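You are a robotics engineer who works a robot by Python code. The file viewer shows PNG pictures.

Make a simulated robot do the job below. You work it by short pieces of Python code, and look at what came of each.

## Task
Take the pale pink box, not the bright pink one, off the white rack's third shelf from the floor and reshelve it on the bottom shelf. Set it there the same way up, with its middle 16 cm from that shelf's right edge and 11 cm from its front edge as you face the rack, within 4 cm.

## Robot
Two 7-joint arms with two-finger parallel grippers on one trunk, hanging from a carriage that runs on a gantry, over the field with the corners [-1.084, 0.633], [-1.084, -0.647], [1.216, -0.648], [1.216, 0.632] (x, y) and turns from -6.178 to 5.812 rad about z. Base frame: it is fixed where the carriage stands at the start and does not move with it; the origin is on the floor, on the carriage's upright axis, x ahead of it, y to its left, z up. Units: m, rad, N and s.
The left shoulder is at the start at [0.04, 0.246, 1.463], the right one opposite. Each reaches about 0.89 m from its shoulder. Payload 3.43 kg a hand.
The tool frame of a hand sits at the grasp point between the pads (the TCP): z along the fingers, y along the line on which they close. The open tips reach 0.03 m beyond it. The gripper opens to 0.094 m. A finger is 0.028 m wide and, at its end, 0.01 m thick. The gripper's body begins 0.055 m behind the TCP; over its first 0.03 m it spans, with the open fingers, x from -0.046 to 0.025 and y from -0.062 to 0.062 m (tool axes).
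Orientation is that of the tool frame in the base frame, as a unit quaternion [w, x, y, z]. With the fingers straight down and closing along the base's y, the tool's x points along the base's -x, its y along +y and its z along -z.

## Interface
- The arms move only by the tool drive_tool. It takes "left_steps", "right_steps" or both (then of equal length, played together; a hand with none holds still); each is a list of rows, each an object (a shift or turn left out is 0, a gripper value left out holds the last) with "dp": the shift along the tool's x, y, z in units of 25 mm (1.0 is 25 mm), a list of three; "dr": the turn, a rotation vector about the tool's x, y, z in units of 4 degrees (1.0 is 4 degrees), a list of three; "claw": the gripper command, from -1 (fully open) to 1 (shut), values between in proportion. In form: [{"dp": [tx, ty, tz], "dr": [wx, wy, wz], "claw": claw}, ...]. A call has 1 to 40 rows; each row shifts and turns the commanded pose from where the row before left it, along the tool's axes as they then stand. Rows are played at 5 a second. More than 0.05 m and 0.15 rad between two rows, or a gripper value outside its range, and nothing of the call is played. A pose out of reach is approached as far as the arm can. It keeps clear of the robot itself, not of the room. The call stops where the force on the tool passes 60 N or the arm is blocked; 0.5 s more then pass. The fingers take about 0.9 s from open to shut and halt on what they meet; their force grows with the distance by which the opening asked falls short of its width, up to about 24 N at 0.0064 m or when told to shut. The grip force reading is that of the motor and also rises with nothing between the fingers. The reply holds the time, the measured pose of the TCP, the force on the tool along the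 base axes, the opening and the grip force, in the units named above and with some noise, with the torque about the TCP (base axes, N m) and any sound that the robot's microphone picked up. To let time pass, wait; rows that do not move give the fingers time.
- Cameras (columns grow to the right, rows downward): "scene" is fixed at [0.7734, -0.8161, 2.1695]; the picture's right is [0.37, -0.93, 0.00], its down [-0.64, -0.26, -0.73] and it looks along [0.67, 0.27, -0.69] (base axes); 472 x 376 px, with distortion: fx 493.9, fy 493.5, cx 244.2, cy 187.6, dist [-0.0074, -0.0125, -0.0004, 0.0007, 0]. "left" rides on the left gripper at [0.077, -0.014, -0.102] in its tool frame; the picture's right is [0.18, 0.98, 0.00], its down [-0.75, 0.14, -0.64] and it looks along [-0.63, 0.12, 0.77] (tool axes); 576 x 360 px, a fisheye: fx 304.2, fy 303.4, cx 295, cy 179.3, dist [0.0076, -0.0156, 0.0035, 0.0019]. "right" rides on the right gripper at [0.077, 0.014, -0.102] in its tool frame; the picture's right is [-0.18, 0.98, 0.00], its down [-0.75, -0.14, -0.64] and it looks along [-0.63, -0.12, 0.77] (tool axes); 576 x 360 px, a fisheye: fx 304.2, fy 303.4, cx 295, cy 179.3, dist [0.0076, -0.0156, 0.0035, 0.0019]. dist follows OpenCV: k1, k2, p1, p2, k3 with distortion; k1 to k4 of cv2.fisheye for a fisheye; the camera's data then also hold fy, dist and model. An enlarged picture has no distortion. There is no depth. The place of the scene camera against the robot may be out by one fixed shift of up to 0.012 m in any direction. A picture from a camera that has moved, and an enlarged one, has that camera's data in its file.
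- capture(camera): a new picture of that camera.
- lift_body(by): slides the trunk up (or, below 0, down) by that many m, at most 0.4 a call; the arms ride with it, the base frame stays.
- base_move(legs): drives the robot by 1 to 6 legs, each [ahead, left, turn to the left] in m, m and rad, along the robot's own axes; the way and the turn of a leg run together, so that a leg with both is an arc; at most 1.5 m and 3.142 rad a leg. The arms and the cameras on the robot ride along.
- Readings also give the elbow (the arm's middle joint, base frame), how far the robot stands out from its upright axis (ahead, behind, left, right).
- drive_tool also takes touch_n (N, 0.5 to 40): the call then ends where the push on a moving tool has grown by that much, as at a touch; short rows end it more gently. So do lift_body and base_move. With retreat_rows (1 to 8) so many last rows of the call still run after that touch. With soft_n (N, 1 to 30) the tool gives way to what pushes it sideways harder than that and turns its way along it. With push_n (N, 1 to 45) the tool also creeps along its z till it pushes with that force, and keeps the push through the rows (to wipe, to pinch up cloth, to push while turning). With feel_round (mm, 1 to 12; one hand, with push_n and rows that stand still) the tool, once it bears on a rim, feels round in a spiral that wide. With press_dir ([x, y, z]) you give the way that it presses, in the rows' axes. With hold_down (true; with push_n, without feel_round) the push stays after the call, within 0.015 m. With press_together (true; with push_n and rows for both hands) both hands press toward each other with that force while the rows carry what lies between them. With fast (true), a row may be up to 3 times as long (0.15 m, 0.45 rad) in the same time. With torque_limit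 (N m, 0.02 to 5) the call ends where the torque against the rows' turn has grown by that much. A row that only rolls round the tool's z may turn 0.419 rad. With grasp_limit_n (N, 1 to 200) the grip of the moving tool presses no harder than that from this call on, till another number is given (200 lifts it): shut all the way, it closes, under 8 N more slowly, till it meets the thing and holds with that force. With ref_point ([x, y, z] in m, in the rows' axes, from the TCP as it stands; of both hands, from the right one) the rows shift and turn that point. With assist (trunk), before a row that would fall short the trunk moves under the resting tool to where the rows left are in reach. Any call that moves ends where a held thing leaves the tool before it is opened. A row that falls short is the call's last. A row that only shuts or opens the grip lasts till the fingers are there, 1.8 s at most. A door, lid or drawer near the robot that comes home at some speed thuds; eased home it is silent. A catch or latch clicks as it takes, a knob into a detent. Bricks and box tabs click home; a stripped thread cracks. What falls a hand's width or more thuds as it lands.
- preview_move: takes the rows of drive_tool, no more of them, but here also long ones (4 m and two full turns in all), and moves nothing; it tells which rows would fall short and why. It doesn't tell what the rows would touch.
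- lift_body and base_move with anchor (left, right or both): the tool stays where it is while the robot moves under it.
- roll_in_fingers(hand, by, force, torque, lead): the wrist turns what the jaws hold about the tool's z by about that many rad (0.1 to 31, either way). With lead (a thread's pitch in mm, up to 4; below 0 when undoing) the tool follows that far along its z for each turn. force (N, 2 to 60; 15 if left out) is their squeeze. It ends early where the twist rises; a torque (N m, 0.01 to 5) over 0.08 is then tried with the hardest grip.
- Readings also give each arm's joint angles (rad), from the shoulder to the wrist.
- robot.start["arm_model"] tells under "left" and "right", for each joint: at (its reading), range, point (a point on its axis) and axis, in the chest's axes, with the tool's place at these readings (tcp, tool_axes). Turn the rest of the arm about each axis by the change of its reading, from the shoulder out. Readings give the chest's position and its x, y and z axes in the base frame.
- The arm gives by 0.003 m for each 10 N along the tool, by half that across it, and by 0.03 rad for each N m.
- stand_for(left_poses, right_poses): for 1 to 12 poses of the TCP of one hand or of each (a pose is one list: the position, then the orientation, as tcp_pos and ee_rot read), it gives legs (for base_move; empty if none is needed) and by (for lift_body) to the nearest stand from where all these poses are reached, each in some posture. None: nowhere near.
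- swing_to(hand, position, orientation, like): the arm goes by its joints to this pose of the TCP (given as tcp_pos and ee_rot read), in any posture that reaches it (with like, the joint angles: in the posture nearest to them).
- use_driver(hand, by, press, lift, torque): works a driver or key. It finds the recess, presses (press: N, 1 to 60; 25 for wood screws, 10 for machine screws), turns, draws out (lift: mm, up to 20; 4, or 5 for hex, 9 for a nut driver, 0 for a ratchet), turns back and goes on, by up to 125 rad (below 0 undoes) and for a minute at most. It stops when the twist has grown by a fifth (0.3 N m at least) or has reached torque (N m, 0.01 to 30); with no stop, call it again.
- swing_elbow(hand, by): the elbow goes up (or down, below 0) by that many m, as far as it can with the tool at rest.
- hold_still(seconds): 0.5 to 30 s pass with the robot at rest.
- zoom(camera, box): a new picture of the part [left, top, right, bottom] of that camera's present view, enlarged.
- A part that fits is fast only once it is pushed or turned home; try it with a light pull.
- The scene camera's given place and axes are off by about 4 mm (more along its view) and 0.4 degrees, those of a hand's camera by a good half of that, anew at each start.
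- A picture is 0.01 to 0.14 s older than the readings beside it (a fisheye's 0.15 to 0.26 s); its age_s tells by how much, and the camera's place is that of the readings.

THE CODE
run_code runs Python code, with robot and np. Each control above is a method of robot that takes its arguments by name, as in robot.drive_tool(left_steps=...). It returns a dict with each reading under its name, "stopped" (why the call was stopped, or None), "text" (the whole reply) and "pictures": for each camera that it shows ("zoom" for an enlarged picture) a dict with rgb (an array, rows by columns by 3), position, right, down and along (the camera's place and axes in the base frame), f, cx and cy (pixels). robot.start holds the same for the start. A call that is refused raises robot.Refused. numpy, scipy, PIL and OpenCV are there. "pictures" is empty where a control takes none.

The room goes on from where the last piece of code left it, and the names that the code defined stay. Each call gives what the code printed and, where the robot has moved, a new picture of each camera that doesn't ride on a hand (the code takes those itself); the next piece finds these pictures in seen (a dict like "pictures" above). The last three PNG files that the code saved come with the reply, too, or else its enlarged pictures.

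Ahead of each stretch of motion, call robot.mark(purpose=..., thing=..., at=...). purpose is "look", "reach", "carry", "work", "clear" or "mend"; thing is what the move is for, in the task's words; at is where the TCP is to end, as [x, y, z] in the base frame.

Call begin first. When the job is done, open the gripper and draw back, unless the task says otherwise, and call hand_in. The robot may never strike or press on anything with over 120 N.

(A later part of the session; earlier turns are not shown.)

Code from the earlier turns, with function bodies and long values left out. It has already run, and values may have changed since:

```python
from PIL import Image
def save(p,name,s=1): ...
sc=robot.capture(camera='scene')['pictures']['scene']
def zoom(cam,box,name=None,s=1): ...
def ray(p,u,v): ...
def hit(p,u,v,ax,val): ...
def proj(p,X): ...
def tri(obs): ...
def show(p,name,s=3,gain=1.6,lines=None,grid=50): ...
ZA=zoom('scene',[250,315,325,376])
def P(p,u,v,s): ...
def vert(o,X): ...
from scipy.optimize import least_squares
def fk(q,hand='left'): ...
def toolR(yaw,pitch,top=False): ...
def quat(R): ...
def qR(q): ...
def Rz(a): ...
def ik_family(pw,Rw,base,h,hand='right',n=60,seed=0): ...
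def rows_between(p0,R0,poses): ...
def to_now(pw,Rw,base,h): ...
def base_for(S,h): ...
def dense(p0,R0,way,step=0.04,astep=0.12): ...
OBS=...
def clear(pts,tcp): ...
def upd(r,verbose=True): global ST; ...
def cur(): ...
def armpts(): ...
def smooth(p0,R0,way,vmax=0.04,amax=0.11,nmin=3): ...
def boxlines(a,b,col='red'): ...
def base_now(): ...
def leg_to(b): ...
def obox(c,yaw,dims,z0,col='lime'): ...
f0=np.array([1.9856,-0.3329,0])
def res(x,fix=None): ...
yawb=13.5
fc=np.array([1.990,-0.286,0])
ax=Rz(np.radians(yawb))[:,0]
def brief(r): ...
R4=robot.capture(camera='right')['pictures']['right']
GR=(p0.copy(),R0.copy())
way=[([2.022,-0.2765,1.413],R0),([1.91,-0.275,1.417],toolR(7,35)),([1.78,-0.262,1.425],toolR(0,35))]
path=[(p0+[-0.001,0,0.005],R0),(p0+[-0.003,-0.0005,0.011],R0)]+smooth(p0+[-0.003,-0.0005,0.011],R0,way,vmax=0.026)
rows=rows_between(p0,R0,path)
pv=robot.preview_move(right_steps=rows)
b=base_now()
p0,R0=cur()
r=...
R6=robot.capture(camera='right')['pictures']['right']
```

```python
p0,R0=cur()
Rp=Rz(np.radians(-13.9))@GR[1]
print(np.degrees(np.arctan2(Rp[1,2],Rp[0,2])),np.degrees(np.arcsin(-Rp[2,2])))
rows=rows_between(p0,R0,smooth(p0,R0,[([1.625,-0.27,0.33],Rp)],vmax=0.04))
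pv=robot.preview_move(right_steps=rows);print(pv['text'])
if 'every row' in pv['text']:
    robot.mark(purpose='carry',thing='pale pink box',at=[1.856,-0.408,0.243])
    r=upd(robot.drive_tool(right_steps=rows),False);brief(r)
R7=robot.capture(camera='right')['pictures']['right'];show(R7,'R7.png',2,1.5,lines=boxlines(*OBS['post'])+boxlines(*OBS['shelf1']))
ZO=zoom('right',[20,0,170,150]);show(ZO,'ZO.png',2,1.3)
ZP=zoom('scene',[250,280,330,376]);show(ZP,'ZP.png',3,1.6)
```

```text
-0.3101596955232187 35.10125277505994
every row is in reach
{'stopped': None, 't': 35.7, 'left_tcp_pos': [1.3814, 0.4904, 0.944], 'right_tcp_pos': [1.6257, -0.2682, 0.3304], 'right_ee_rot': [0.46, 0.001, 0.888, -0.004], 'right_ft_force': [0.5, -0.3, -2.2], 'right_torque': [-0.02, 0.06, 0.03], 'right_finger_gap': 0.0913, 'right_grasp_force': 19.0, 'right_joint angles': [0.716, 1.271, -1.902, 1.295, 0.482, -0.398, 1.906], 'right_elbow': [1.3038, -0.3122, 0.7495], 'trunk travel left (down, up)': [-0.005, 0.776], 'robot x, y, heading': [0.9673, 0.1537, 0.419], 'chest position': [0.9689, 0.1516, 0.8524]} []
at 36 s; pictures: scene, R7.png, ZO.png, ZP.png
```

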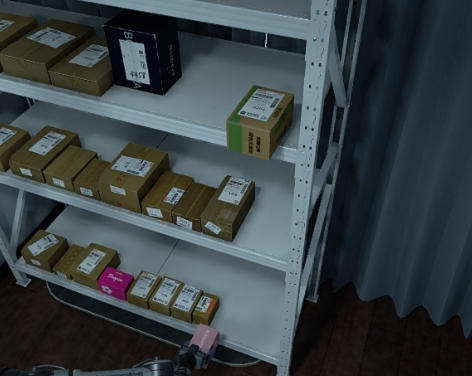

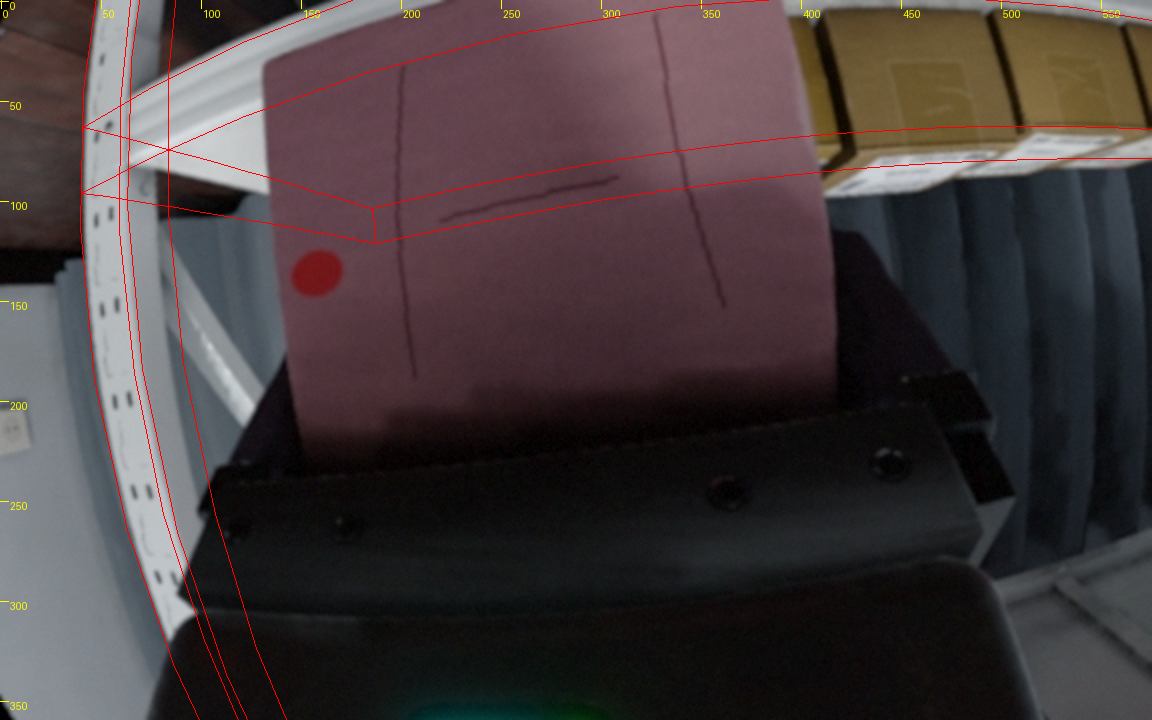

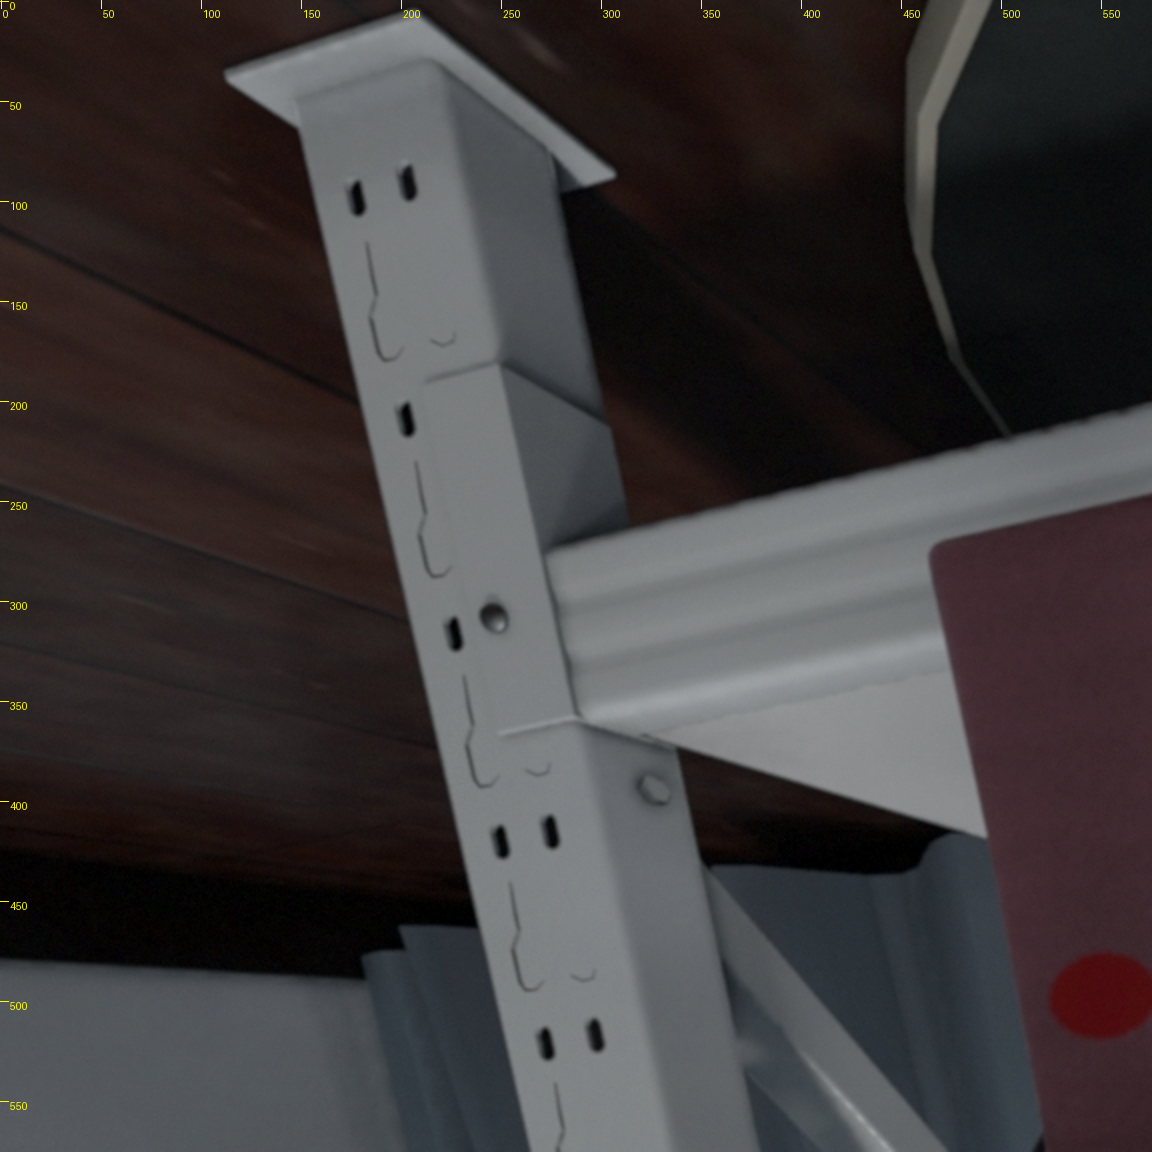

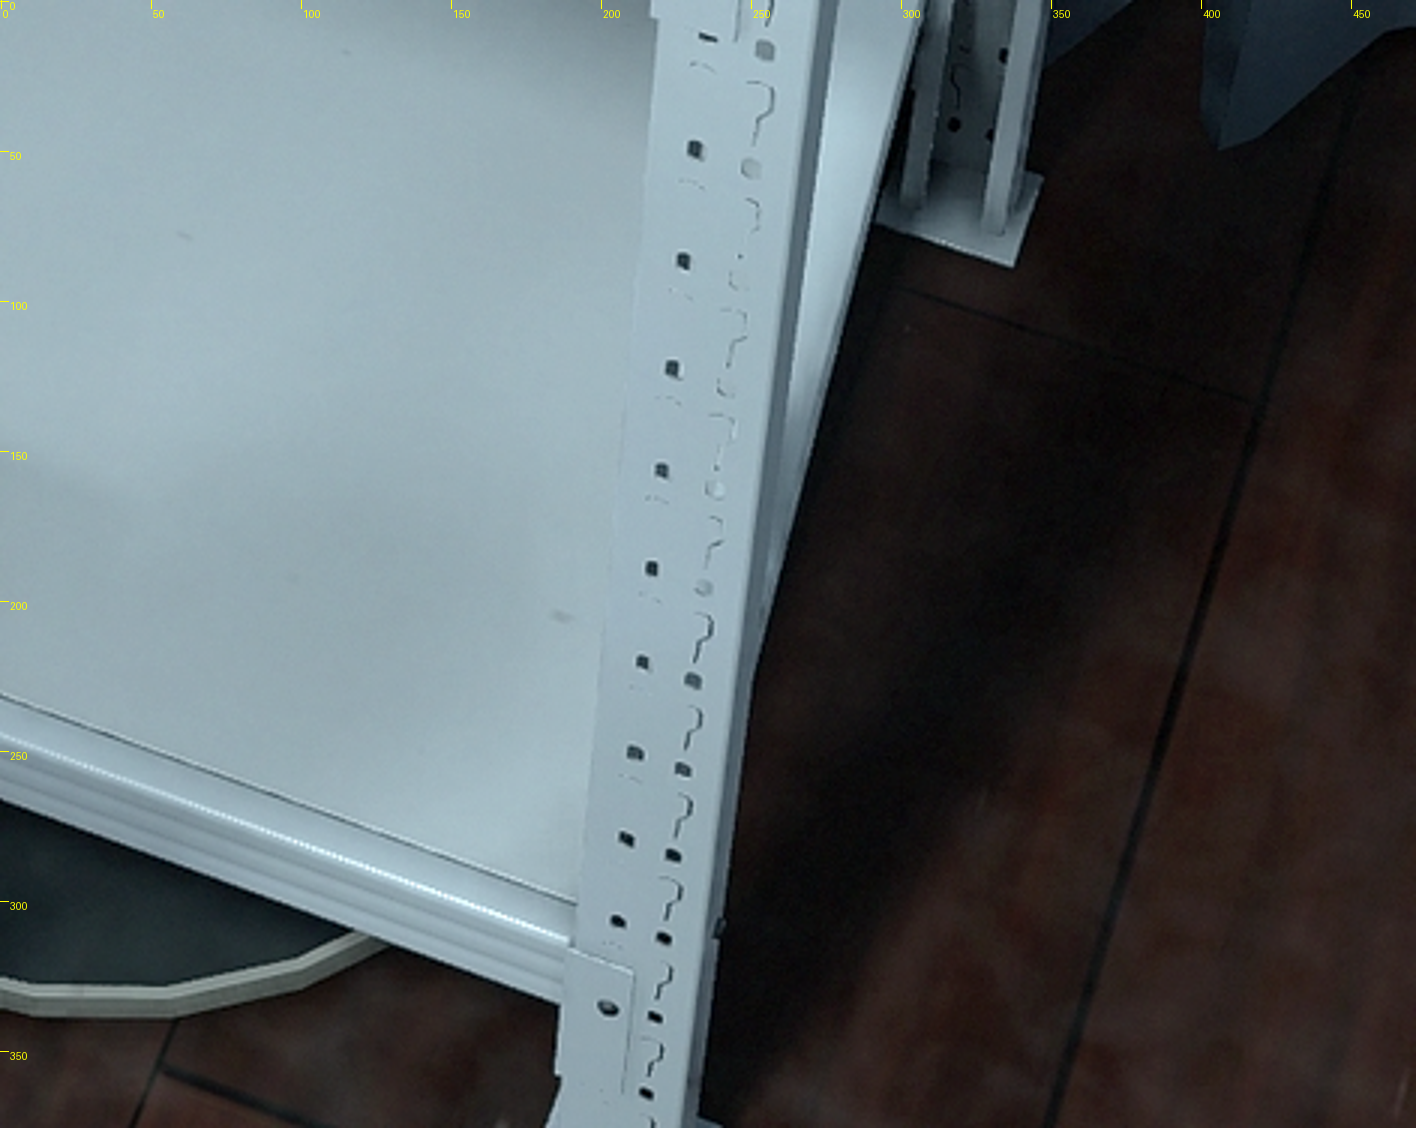

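```python
print('bolt',tri([P(ZA,598,938,3),P(ZO,494,617,2)]))
print('corner',tri([P(ZA,538,845,3),P(ZO,577,718,2)]))
print('bracket',tri([P(ZA,639,883,3),P(ZO,498,736,2)]))
print('foot',hit(*P(ZO,224,73,2),2,0.003),hit(*P(ZO,413,12,2),2,0.003),hit(*P(ZO,617,175,2),2,0.003),hit(*P(ZO,438,60,2),2,0.003))
c=tri([P(ZA,538,845,3),P(ZO,577,718,2)])[0]
print('right edge',hit(*P(ZO,680,746,2),2,c[2]),hit(*P(ZO,986,837,2),2,c[2]),'seam',hit(*P(ZO,940,671,2),2,c[2]))
# box in the hand
p0,R0=cur()
old2={'dot':([1.977,-0.3665,1.379],(317,273)),'ll':([1.9868,-0.3186,1.3733],(619,177)),'lr':([1.9818,-0.3448,1.3749],(440,220)),'slb':([1.989,-0.3093,1.3484],(656,13)),'srt':([1.9797,-0.3522,1.3978],(415,380)),'slt':([1.9893,-0.3067,1.3937],(726,308))}
def res2(x): return np.concatenate([(proj(R7,Rz(np.radians(x[2]+11.3))@(np.array(X)-f0)+[x[0],x[1],x[3]-1.338])+.5)*2-uv for X,uv in old2.values()])
s=least_squares(res2,[1.585,-0.27,0,0.27]);print(s.x,np.abs(s.fun).max(),'front centre - tcp',s.x[[0,1,3]]-p0)
```

```text
bolt (array([ 1.7718, -0.5859,  0.1477]), [0.0005, 0.0005])
corner (array([ 1.7734, -0.5688,  0.1791]), [0.0004, 0.0004])
bracket (array([ 1.772 , -0.594 ,  0.1806]), [0.0002, 0.0002])
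foot [ 1.7569 -0.6142  0.003 ] [ 1.757  -0.5527  0.003 ] [ 1.8074 -0.5522  0.003 ] [ 1.7679 -0.5609  0.003 ]
right edge [ 1.8027 -0.5669  0.1791] [ 1.9421 -0.5655  0.1791] seam [ 1.7909 -0.4633  0.1791]
[ 1.5849 -0.269   0.0329  0.2731] 1.2567203700630216 front centre - tcp [-0.0408 -0.0008 -0.0573]
at 36 s; pictures: none, as the robot has not moved
```

```python
p0,R0=cur()
Rp=Rz(np.radians(0.3))@R0
pv=robot.preview_move(right_steps=rows_between(p0,R0,smooth(p0,R0,[(p0+[0.015,-0.005,-0.10],Rp)])));print(pv['text'])
if 'every row' in pv['text']:
    b=base_now()
    robot.mark(purpose='carry',thing='pale pink box',at=[1.855,-0.406,0.24])
    r=upd(robot.base_move(legs=[leg_to((b[0]+0.222,b[1]-0.138,b[2]))]),False);brief(r)
    pts,t=armpts();print(pts[3:6],clear(pts,t))
    R8=robot.capture(camera='right')['pictures']['right'];show(R8,'R8.png',2,1.5)
    ZP=zoom('scene',[180,260,330,376]);show(ZP,'ZP.png',3,1.6,lines=obox([1.882,-0.407],0,[0.136,0.085,0.001],0.18))
```

```text
every row is in reach
{'stopped': None, 't': 38.0, 'left_tcp_pos': [1.6026, 0.3523, 0.9443], 'right_tcp_pos': [1.8488, -0.4061, 0.3322], 'right_ee_rot': [0.46, -0.001, 0.888, -0.003], 'right_ft_force': [1.0, -0.8, -2.7], 'right_torque': [0.04, 0.04, -0.01], 'right_finger_gap': 0.0913, 'right_grasp_force': 18.5, 'right_joint angles': [0.716, 1.271, -1.902, 1.295, 0.482, -0.398, 1.906], 'right_elbow': [1.5241, -0.4504, 0.7473], 'trunk travel left (down, up)': [-0.007, 0.774], 'robot x, y, heading': [1.1905, 0.0134, 0.421], 'chest position': [1.1896, 0.0117, 0.8533]} []
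[[ 1.525  -0.4532  0.7504]
 [ 1.6397 -0.4336  0.4904]
 [ 1.6929 -0.4054  0.4406]] {'carton': 0.605, 'navy': 0.73, 'beam4': 0.914, 'shelf3': 0.593, 'shelf2': 0.253, 'shelf1': 0.184, 'post': 0.157, 'small': 0.205}
at 38 s; pictures: scene, R8.png, ZP.png
```

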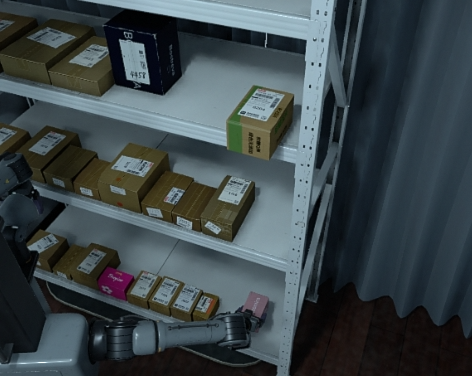

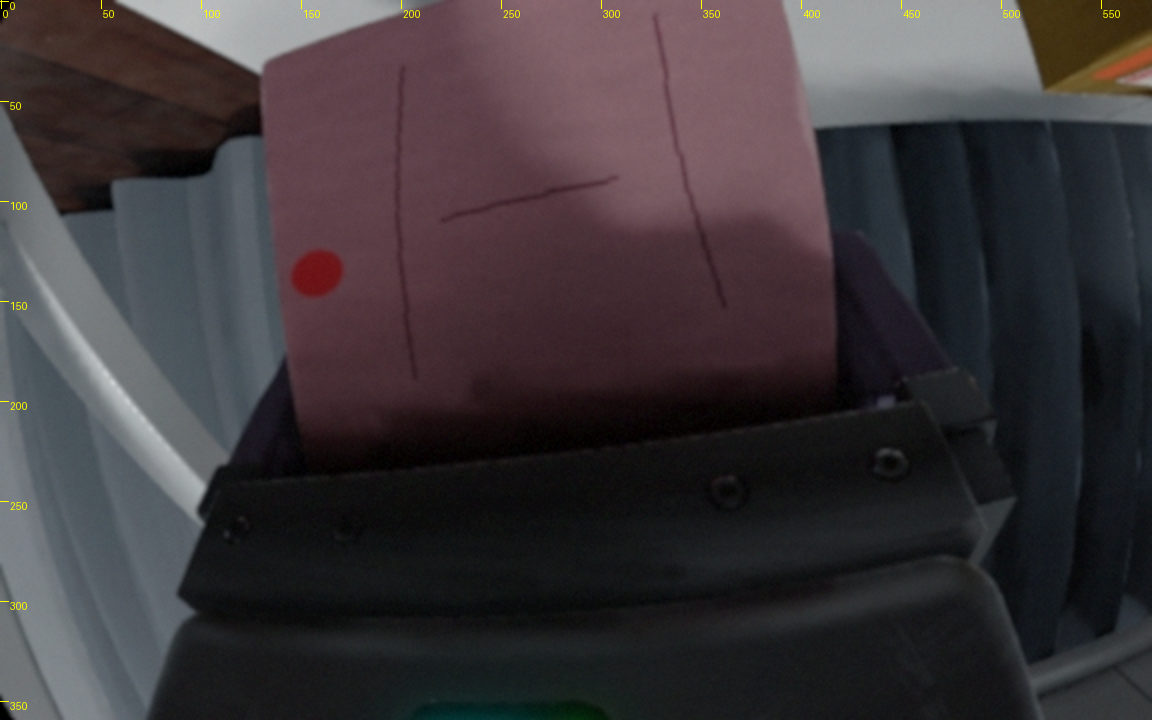

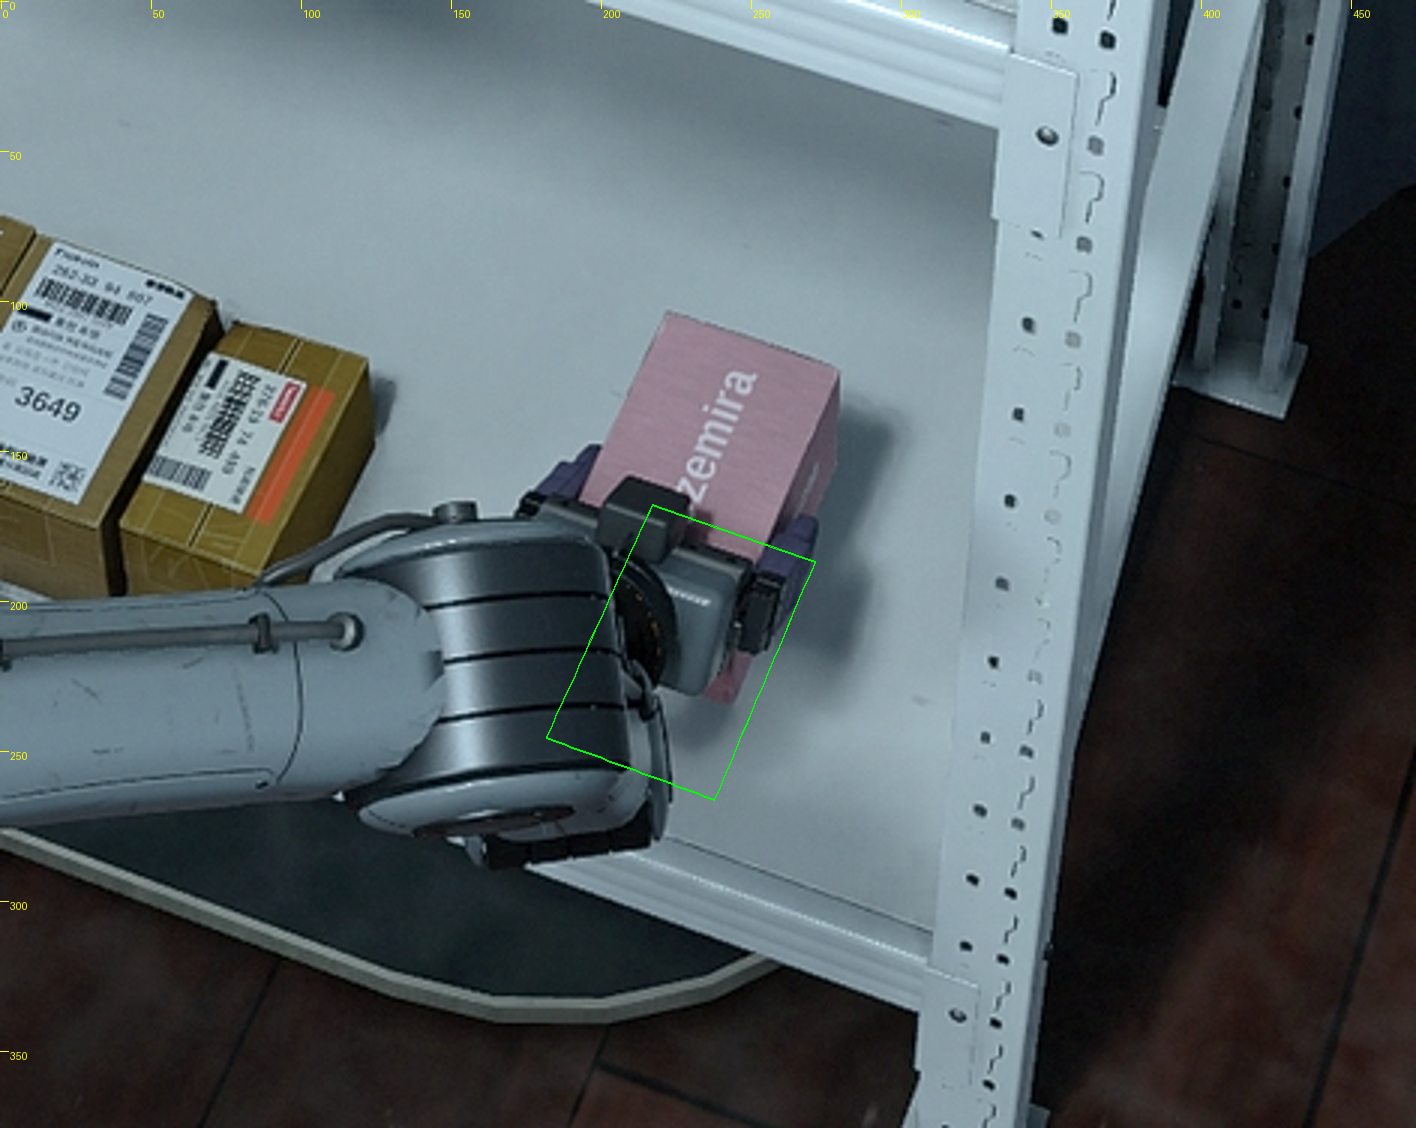

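```python
p0,R0=cur()
robot.mark(purpose='carry',thing='pale pink box',at=[1.856,-0.406,0.24])
r=upd(robot.drive_tool(right_steps=rows_between(p0,R0,smooth(p0,R0,[([1.856,-0.406,0.256],R0)],vmax=0.02))),False);brief(r)
p0,R0=cur()
if r['stopped'] is None:
    r=upd(robot.drive_tool(right_steps=rows_between(p0,R0,[(p0+[0,0,-0.0025*k],R0) for k in range(1,12)]),touch_n=3),False);brief(r)
R9=robot.capture(camera='right')['pictures']['right'];show(R9,'R9.png',2,1.5)
ZP=zoom('scene',[180,260,330,376]);show(ZP,'ZP.png',3,1.6,lines=obox([1.882,-0.407],0,[0.136,0.085,0.001],0.18))
```

```text
{'stopped': None, 't': 40.2, 'left_tcp_pos': [1.6009, 0.3536, 0.9437], 'right_tcp_pos': [1.8517, -0.4059, 0.2538], 'right_ee_rot': [0.46, -0.001, 0.888, -0.003], 'right_ft_force': [-0.3, 1.1, -2.2], 'right_torque': [-0.01, 0.03, -0.03], 'right_finger_gap': 0.0913, 'right_grasp_force': 18.6, 'right_joint angles': [0.56, 1.012, -1.866, 0.901, 0.524, -0.316, 2.032], 'right_elbow': [1.5294, -0.4021, 0.6728], 'trunk travel left (down, up)': [-0.007, 0.774], 'robot x, y, heading': [1.1907, 0.0133, 0.421], 'chest position': [1.1893, 0.0125, 0.8536]} []
{'stopped': "stopped in row 7 (right hand): the force on the tool changed by as much as was asked; the commanded pose now lies on the row's line, as far along as the tool got", 't': 42.2, 'left_tcp_pos': [1.6008, 0.3536, 0.9437], 'right_tcp_pos': [1.8525, -0.406, 0.2414], 'right_ee_rot': [0.46, -0.001, 0.888, -0.003], 'right_ft_force': [0.1, -0.3, -2.0], 'right_torque': [0.01, 0.06, 0.01], 'right_finger_gap': 0.0913, 'right_grasp_force': 19.2, 'right_joint angles': [0.531, 0.962, -1.852, 0.813, 0.525, -0.29, 2.054], 'right_elbow': [1.528, -0.3912, 0.6627], 'trunk travel left (down, up)': [-0.007, 0.774], 'robot x, y, heading': [1.1907, 0.0133, 0.421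], 'chest position': [1.1893, 0.0125, 0.8536]} []
at 42 s; pictures: scene, R9.png, ZP.png
```

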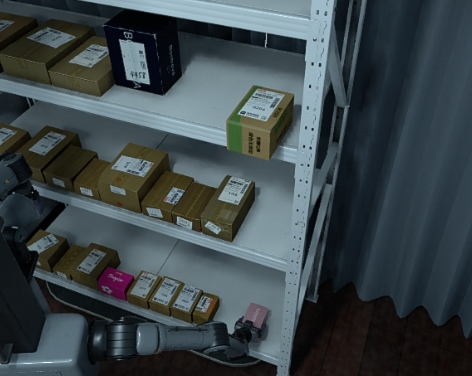

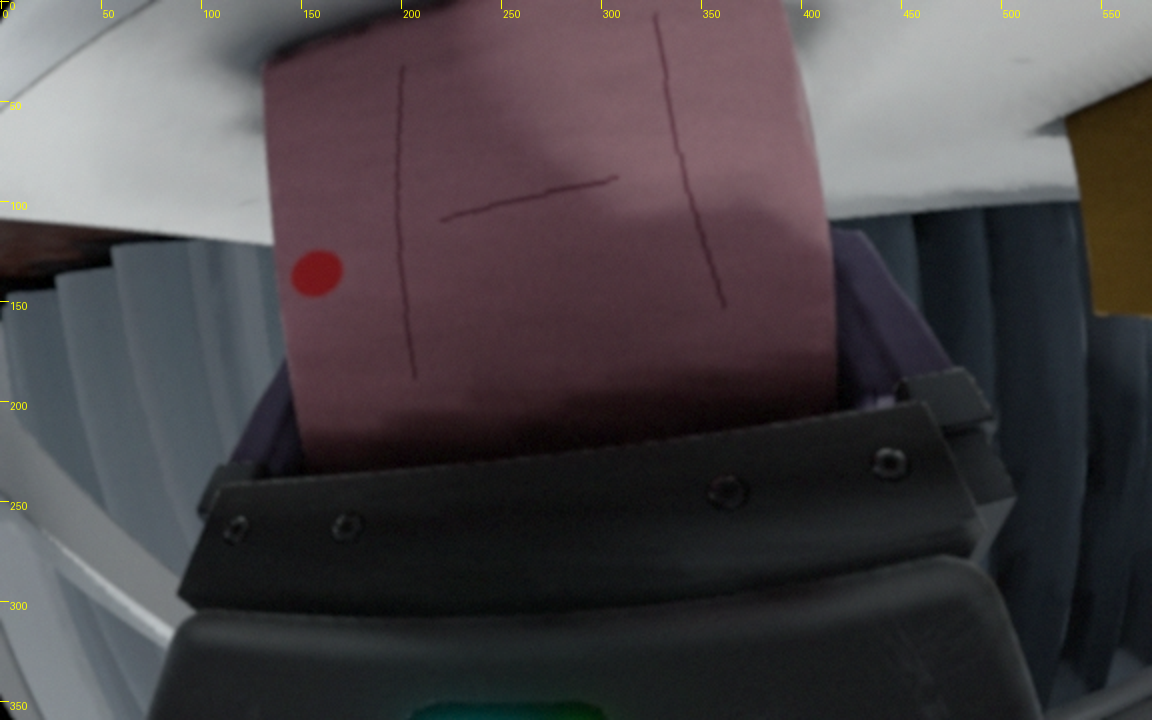

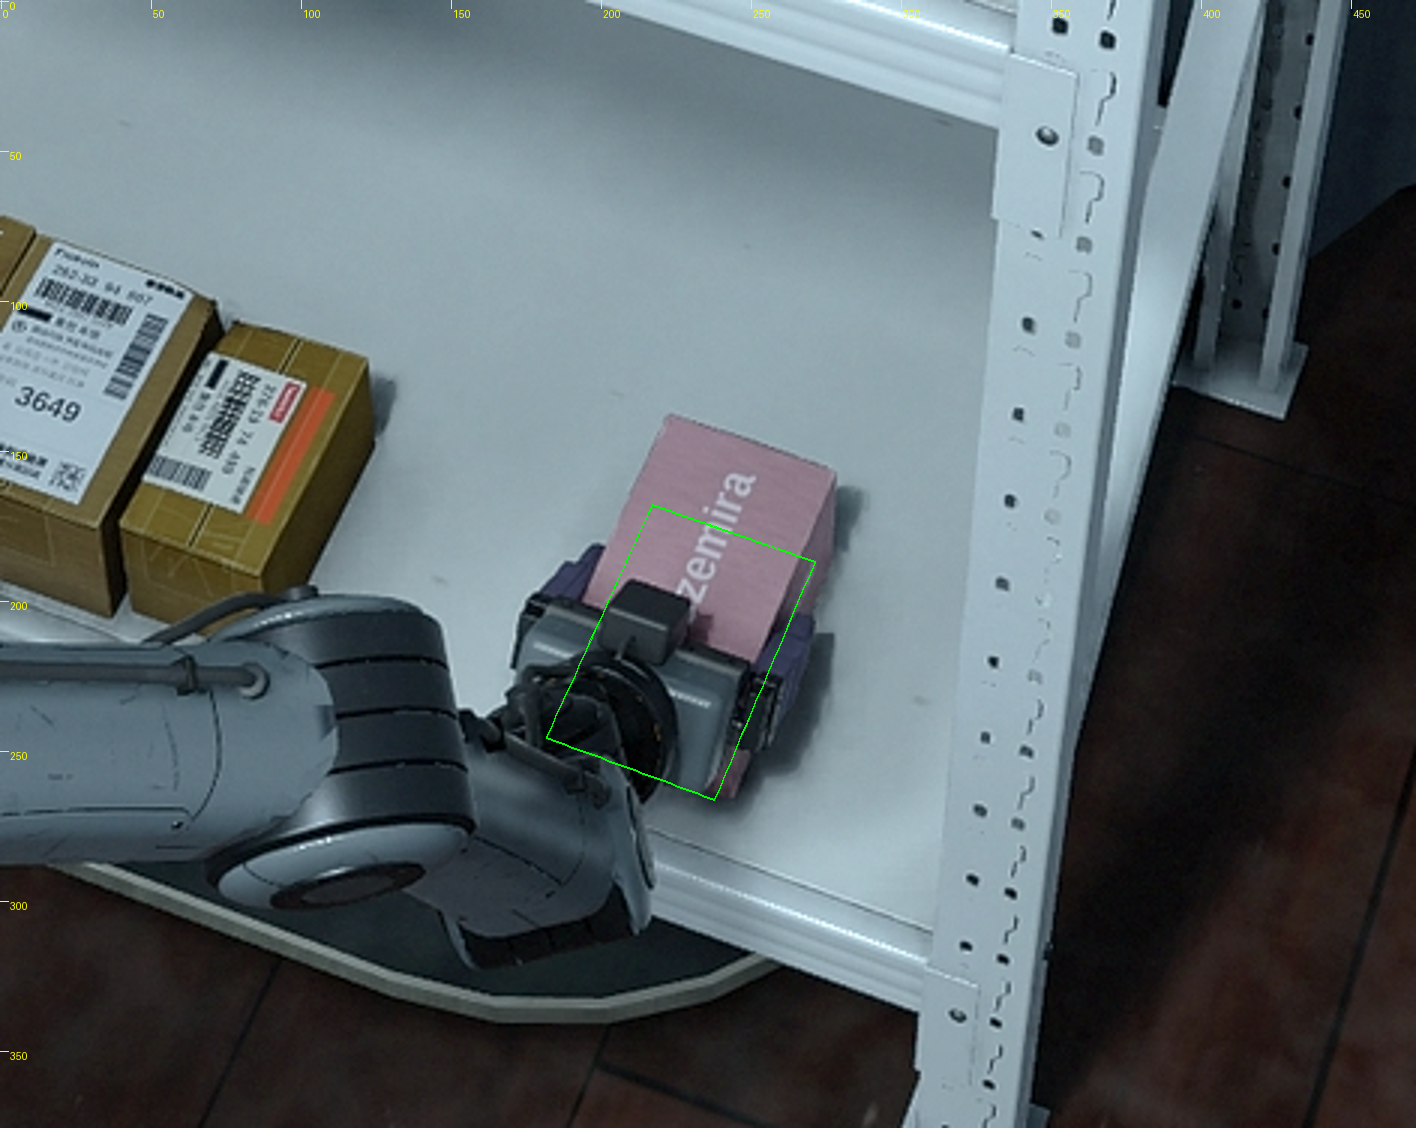

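```python
p0,R0=cur()
zb=-R0[:,2];p1=p0+[0,0,-0.0008]
dist=np.cumsum([0.003,0.006,0.009,0.012,0.015,0.018,0.022,0.025,0.025,0.02,0.012,0.005])
path=[(p1,R0),(p1,R0,-1),(p1,R0,-1),(p1,R0,-1)]+[(p1+zb*d,R0,-1) for d in dist]
rows=rows_between(p0,R0,path)
pv=robot.preview_move(right_steps=rows);print(pv['text'])
if 'every row' in pv['text']:
    robot.mark(purpose='clear',thing='pale pink box',at=[float(x) for x in path[-1][0]])
    r=upd(robot.drive_tool(right_steps=rows))
R10=robot.capture(camera='right')['pictures']['right'];show(R10,'R10.png',2,1.5)
ZP=zoom('scene',[205,280,305,376]);show(ZP,'ZP.png',3,1.6)
```

```text
every row is in reach
t: 45.9
left_tcp_pos: [1.601, 0.3534, 0.9437]
left_ee_rot: [0.0, -0.209, 0.978, 0.001]
left_ft_force: [-0.6, 0.5, 0.2]
left_torque: [0.0, -0.03, 0.0]
left_finger_gap: 0.0941
left_grasp_force: 0.0
left_joint angles: [2.635, 0.023, -2.494, 1.199, -1.464, 1.257, 2.258]
left_elbow: [1.2981, 0.3176, 1.1387]
right_tcp_pos: [1.7135, -0.4044, 0.3392]
right_ee_rot: [0.459, -0.001, 0.888, -0.003]
right_ft_force: [-0.3, 0.8, 1.2]
right_torque: [0.04, 0.01, 0.02]
right_finger_gap: 0.0945
right_grasp_force: 0.0
right_joint angles: [0.45, 1.405, -1.897, 1.63, 0.845, -0.532, 1.686]
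right_elbow: [1.4859, -0.4861, 0.7722]
right joints allow a turn about the tool's z of: [1.222, -4.712]
trunk travel left (down, up): [-0.007, 0.774]
robot x, y, heading: [1.1907, 0.0133, 0.421]
stands out: [0.569, 0.094, 0.317, 0.661]
chest position: [1.1894, 0.0123, 0.8536]
chest axes: [[0.913, 0.4081, -0.0001], [-0.4081, 0.913, 0.0], [0.0, 0.0, 1.0]]
at 46 s; pictures: scene, R10.png, ZP.png
```

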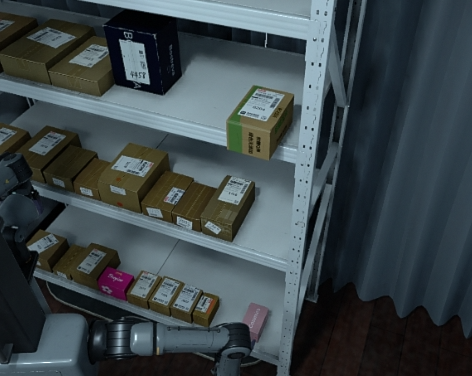

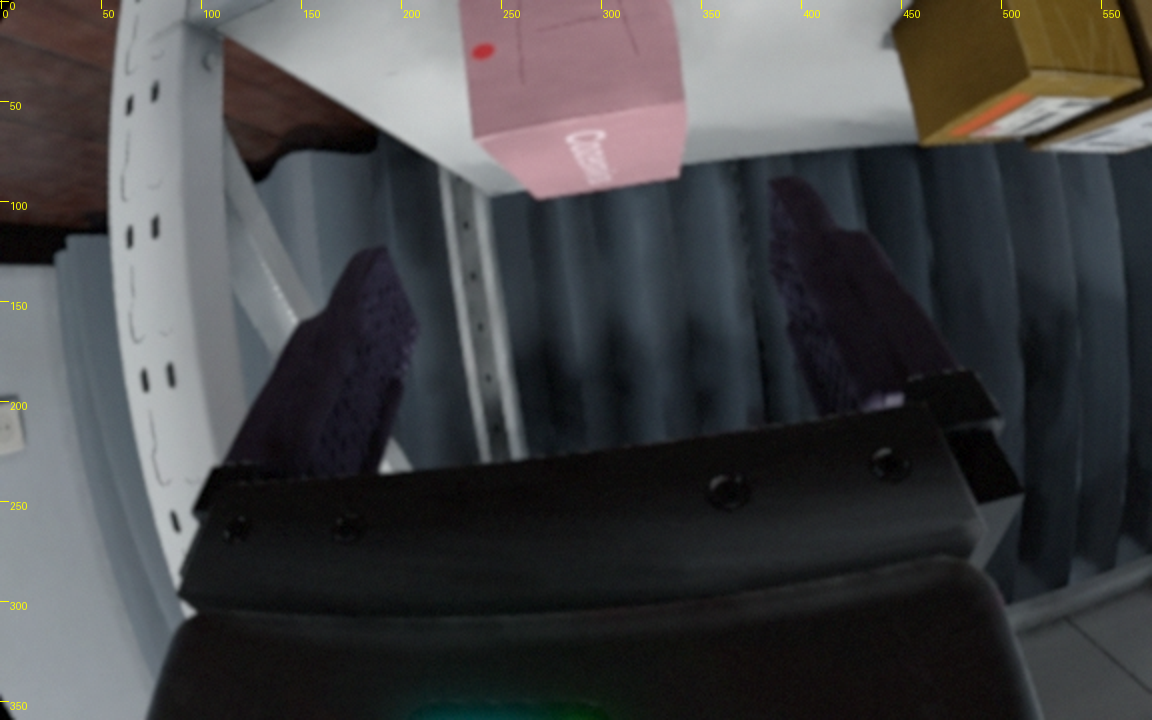

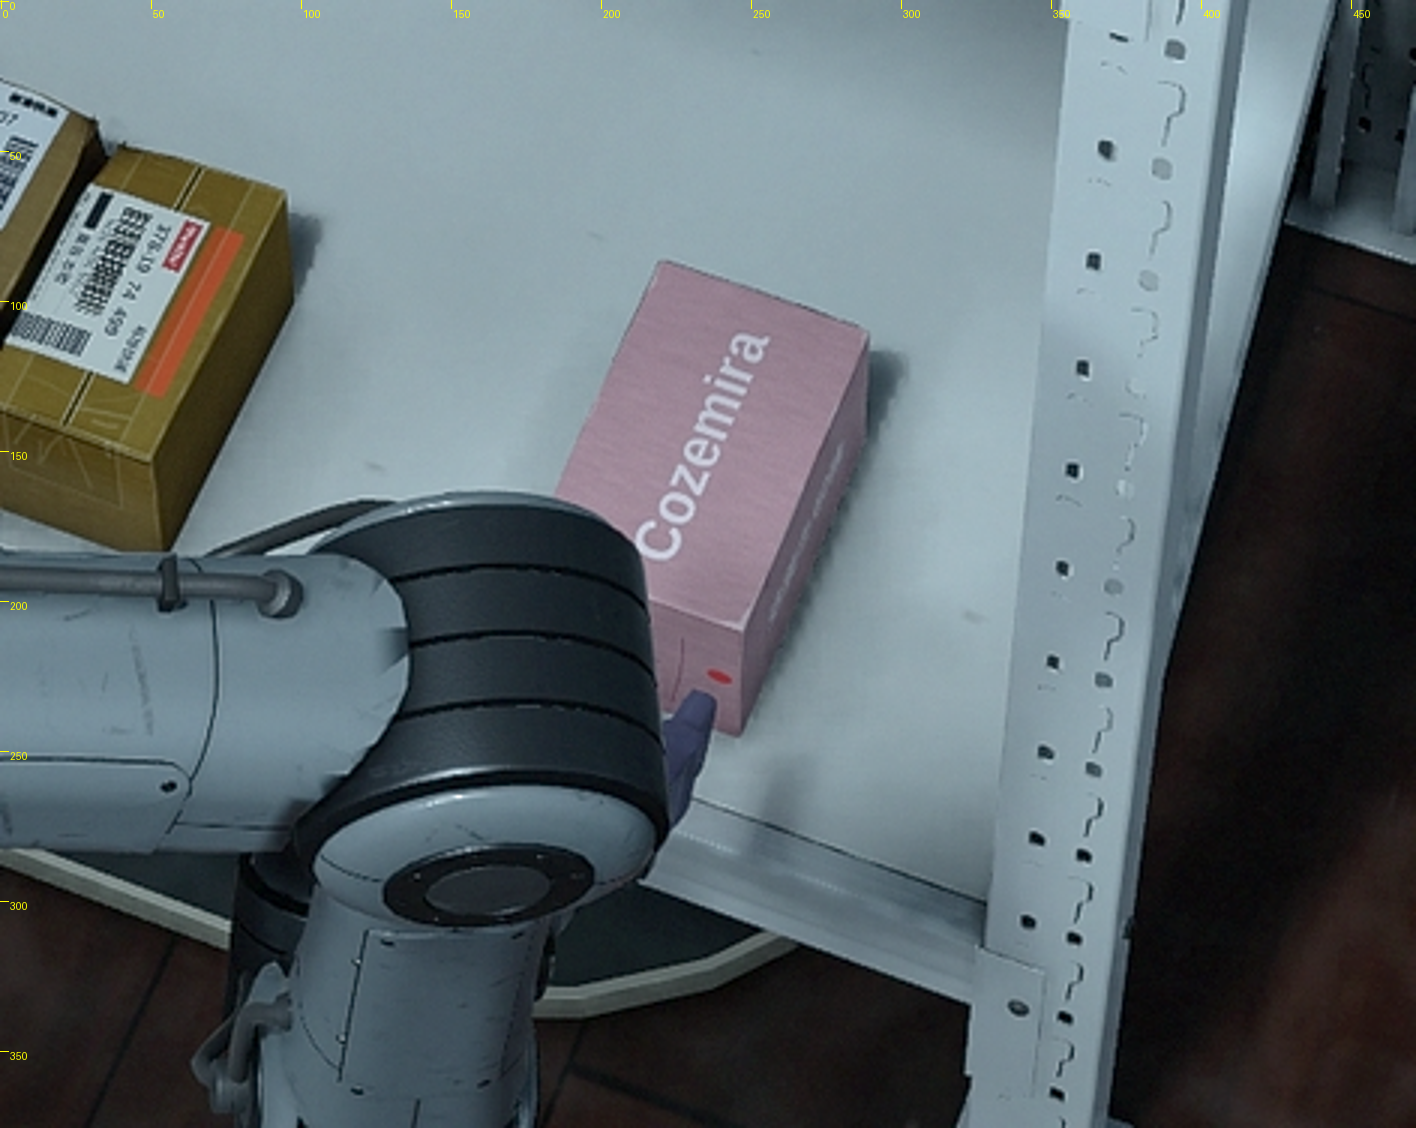

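```python
r=upd(robot.hold_still(seconds=1.0),False)
ZQ=zoom('scene',[205,280,305,376])
print('change in box region',np.abs(ZQ['rgb'].astype(float)-ZP['rgb'].astype(float))[80:250,180:300].mean())
cn=hit(*P(ZP,979,945,3),2,0.18)
mid=(hit(*P(ZP,744,627,3),2,0.259)+hit(*P(ZP,661,259,3),2,0.259))/2
print('scene: corner',cn,'mid',mid,'from front, right',mid[0]-cn[0],mid[1]-cn[1])
T=np.array([hit(*P(R10,u,v,2),2,0.259) for u,v in[(474,138),(684,102),(679,177),(537,199)]]);e=hit(*P(R10,300,82,2),2,0.18);c2=hit(*P(R10,188,20,2),2,0.18)
print('hand:',T.mean(0),e,c2,T.mean(0)[0]-c2[0],T.mean(0)[1]-e[1])
SF=robot.capture(camera='scene')['pictures']['scene']
Image.fromarray(np.hstack([sc['rgb'],SF['rgb']]).astype(np.uint8)).resize((1888,752),Image.LANCZOS).save('cmp.png')
show(ZQ,'ZQ.png',2,1.6)
```

```text
change in box region 0.8595098039215686
scene: corner [ 1.7737 -0.5678  0.18  ] mid [ 1.886  -0.4146  0.259 ] from front, right 0.11231778513438284 0.15325756556480463
hand: [ 1.8778 -0.4087  0.259 ] [ 1.8648 -0.5616  0.18  ] [ 1.7685 -0.5622  0.18  ] 0.10930285909903525 0.15290457520547784
at 47 s; pictures: scene, cmp.png, ZQ.png
```

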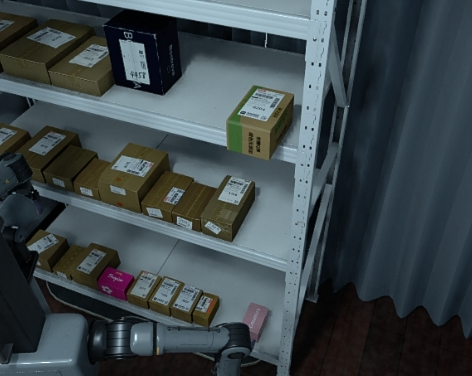

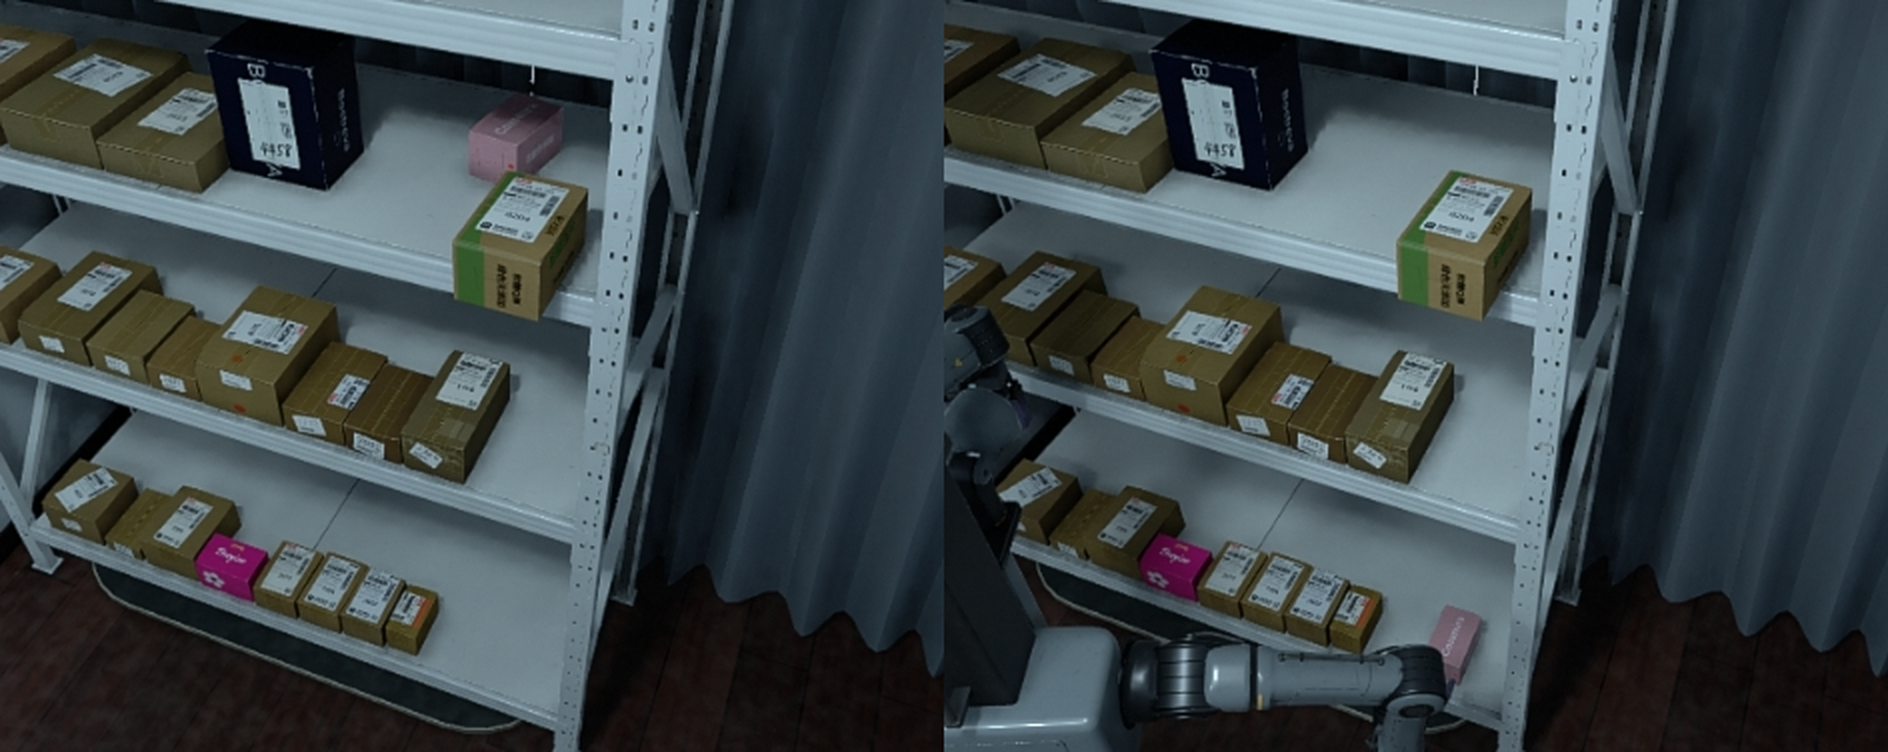

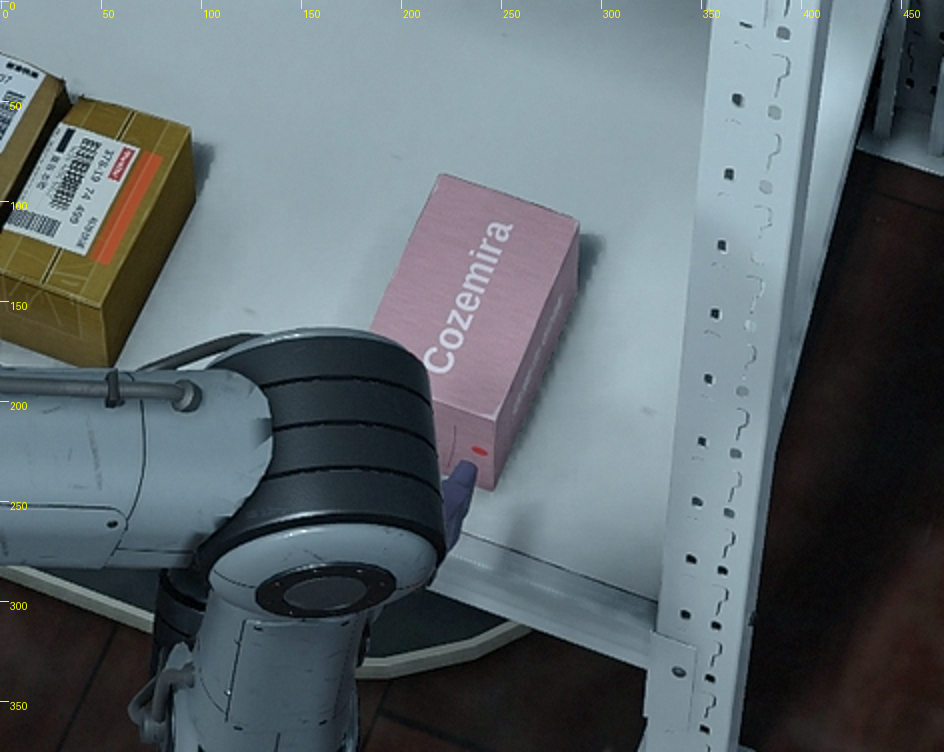

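Request:
hand_in()

```text
Handed in.
```

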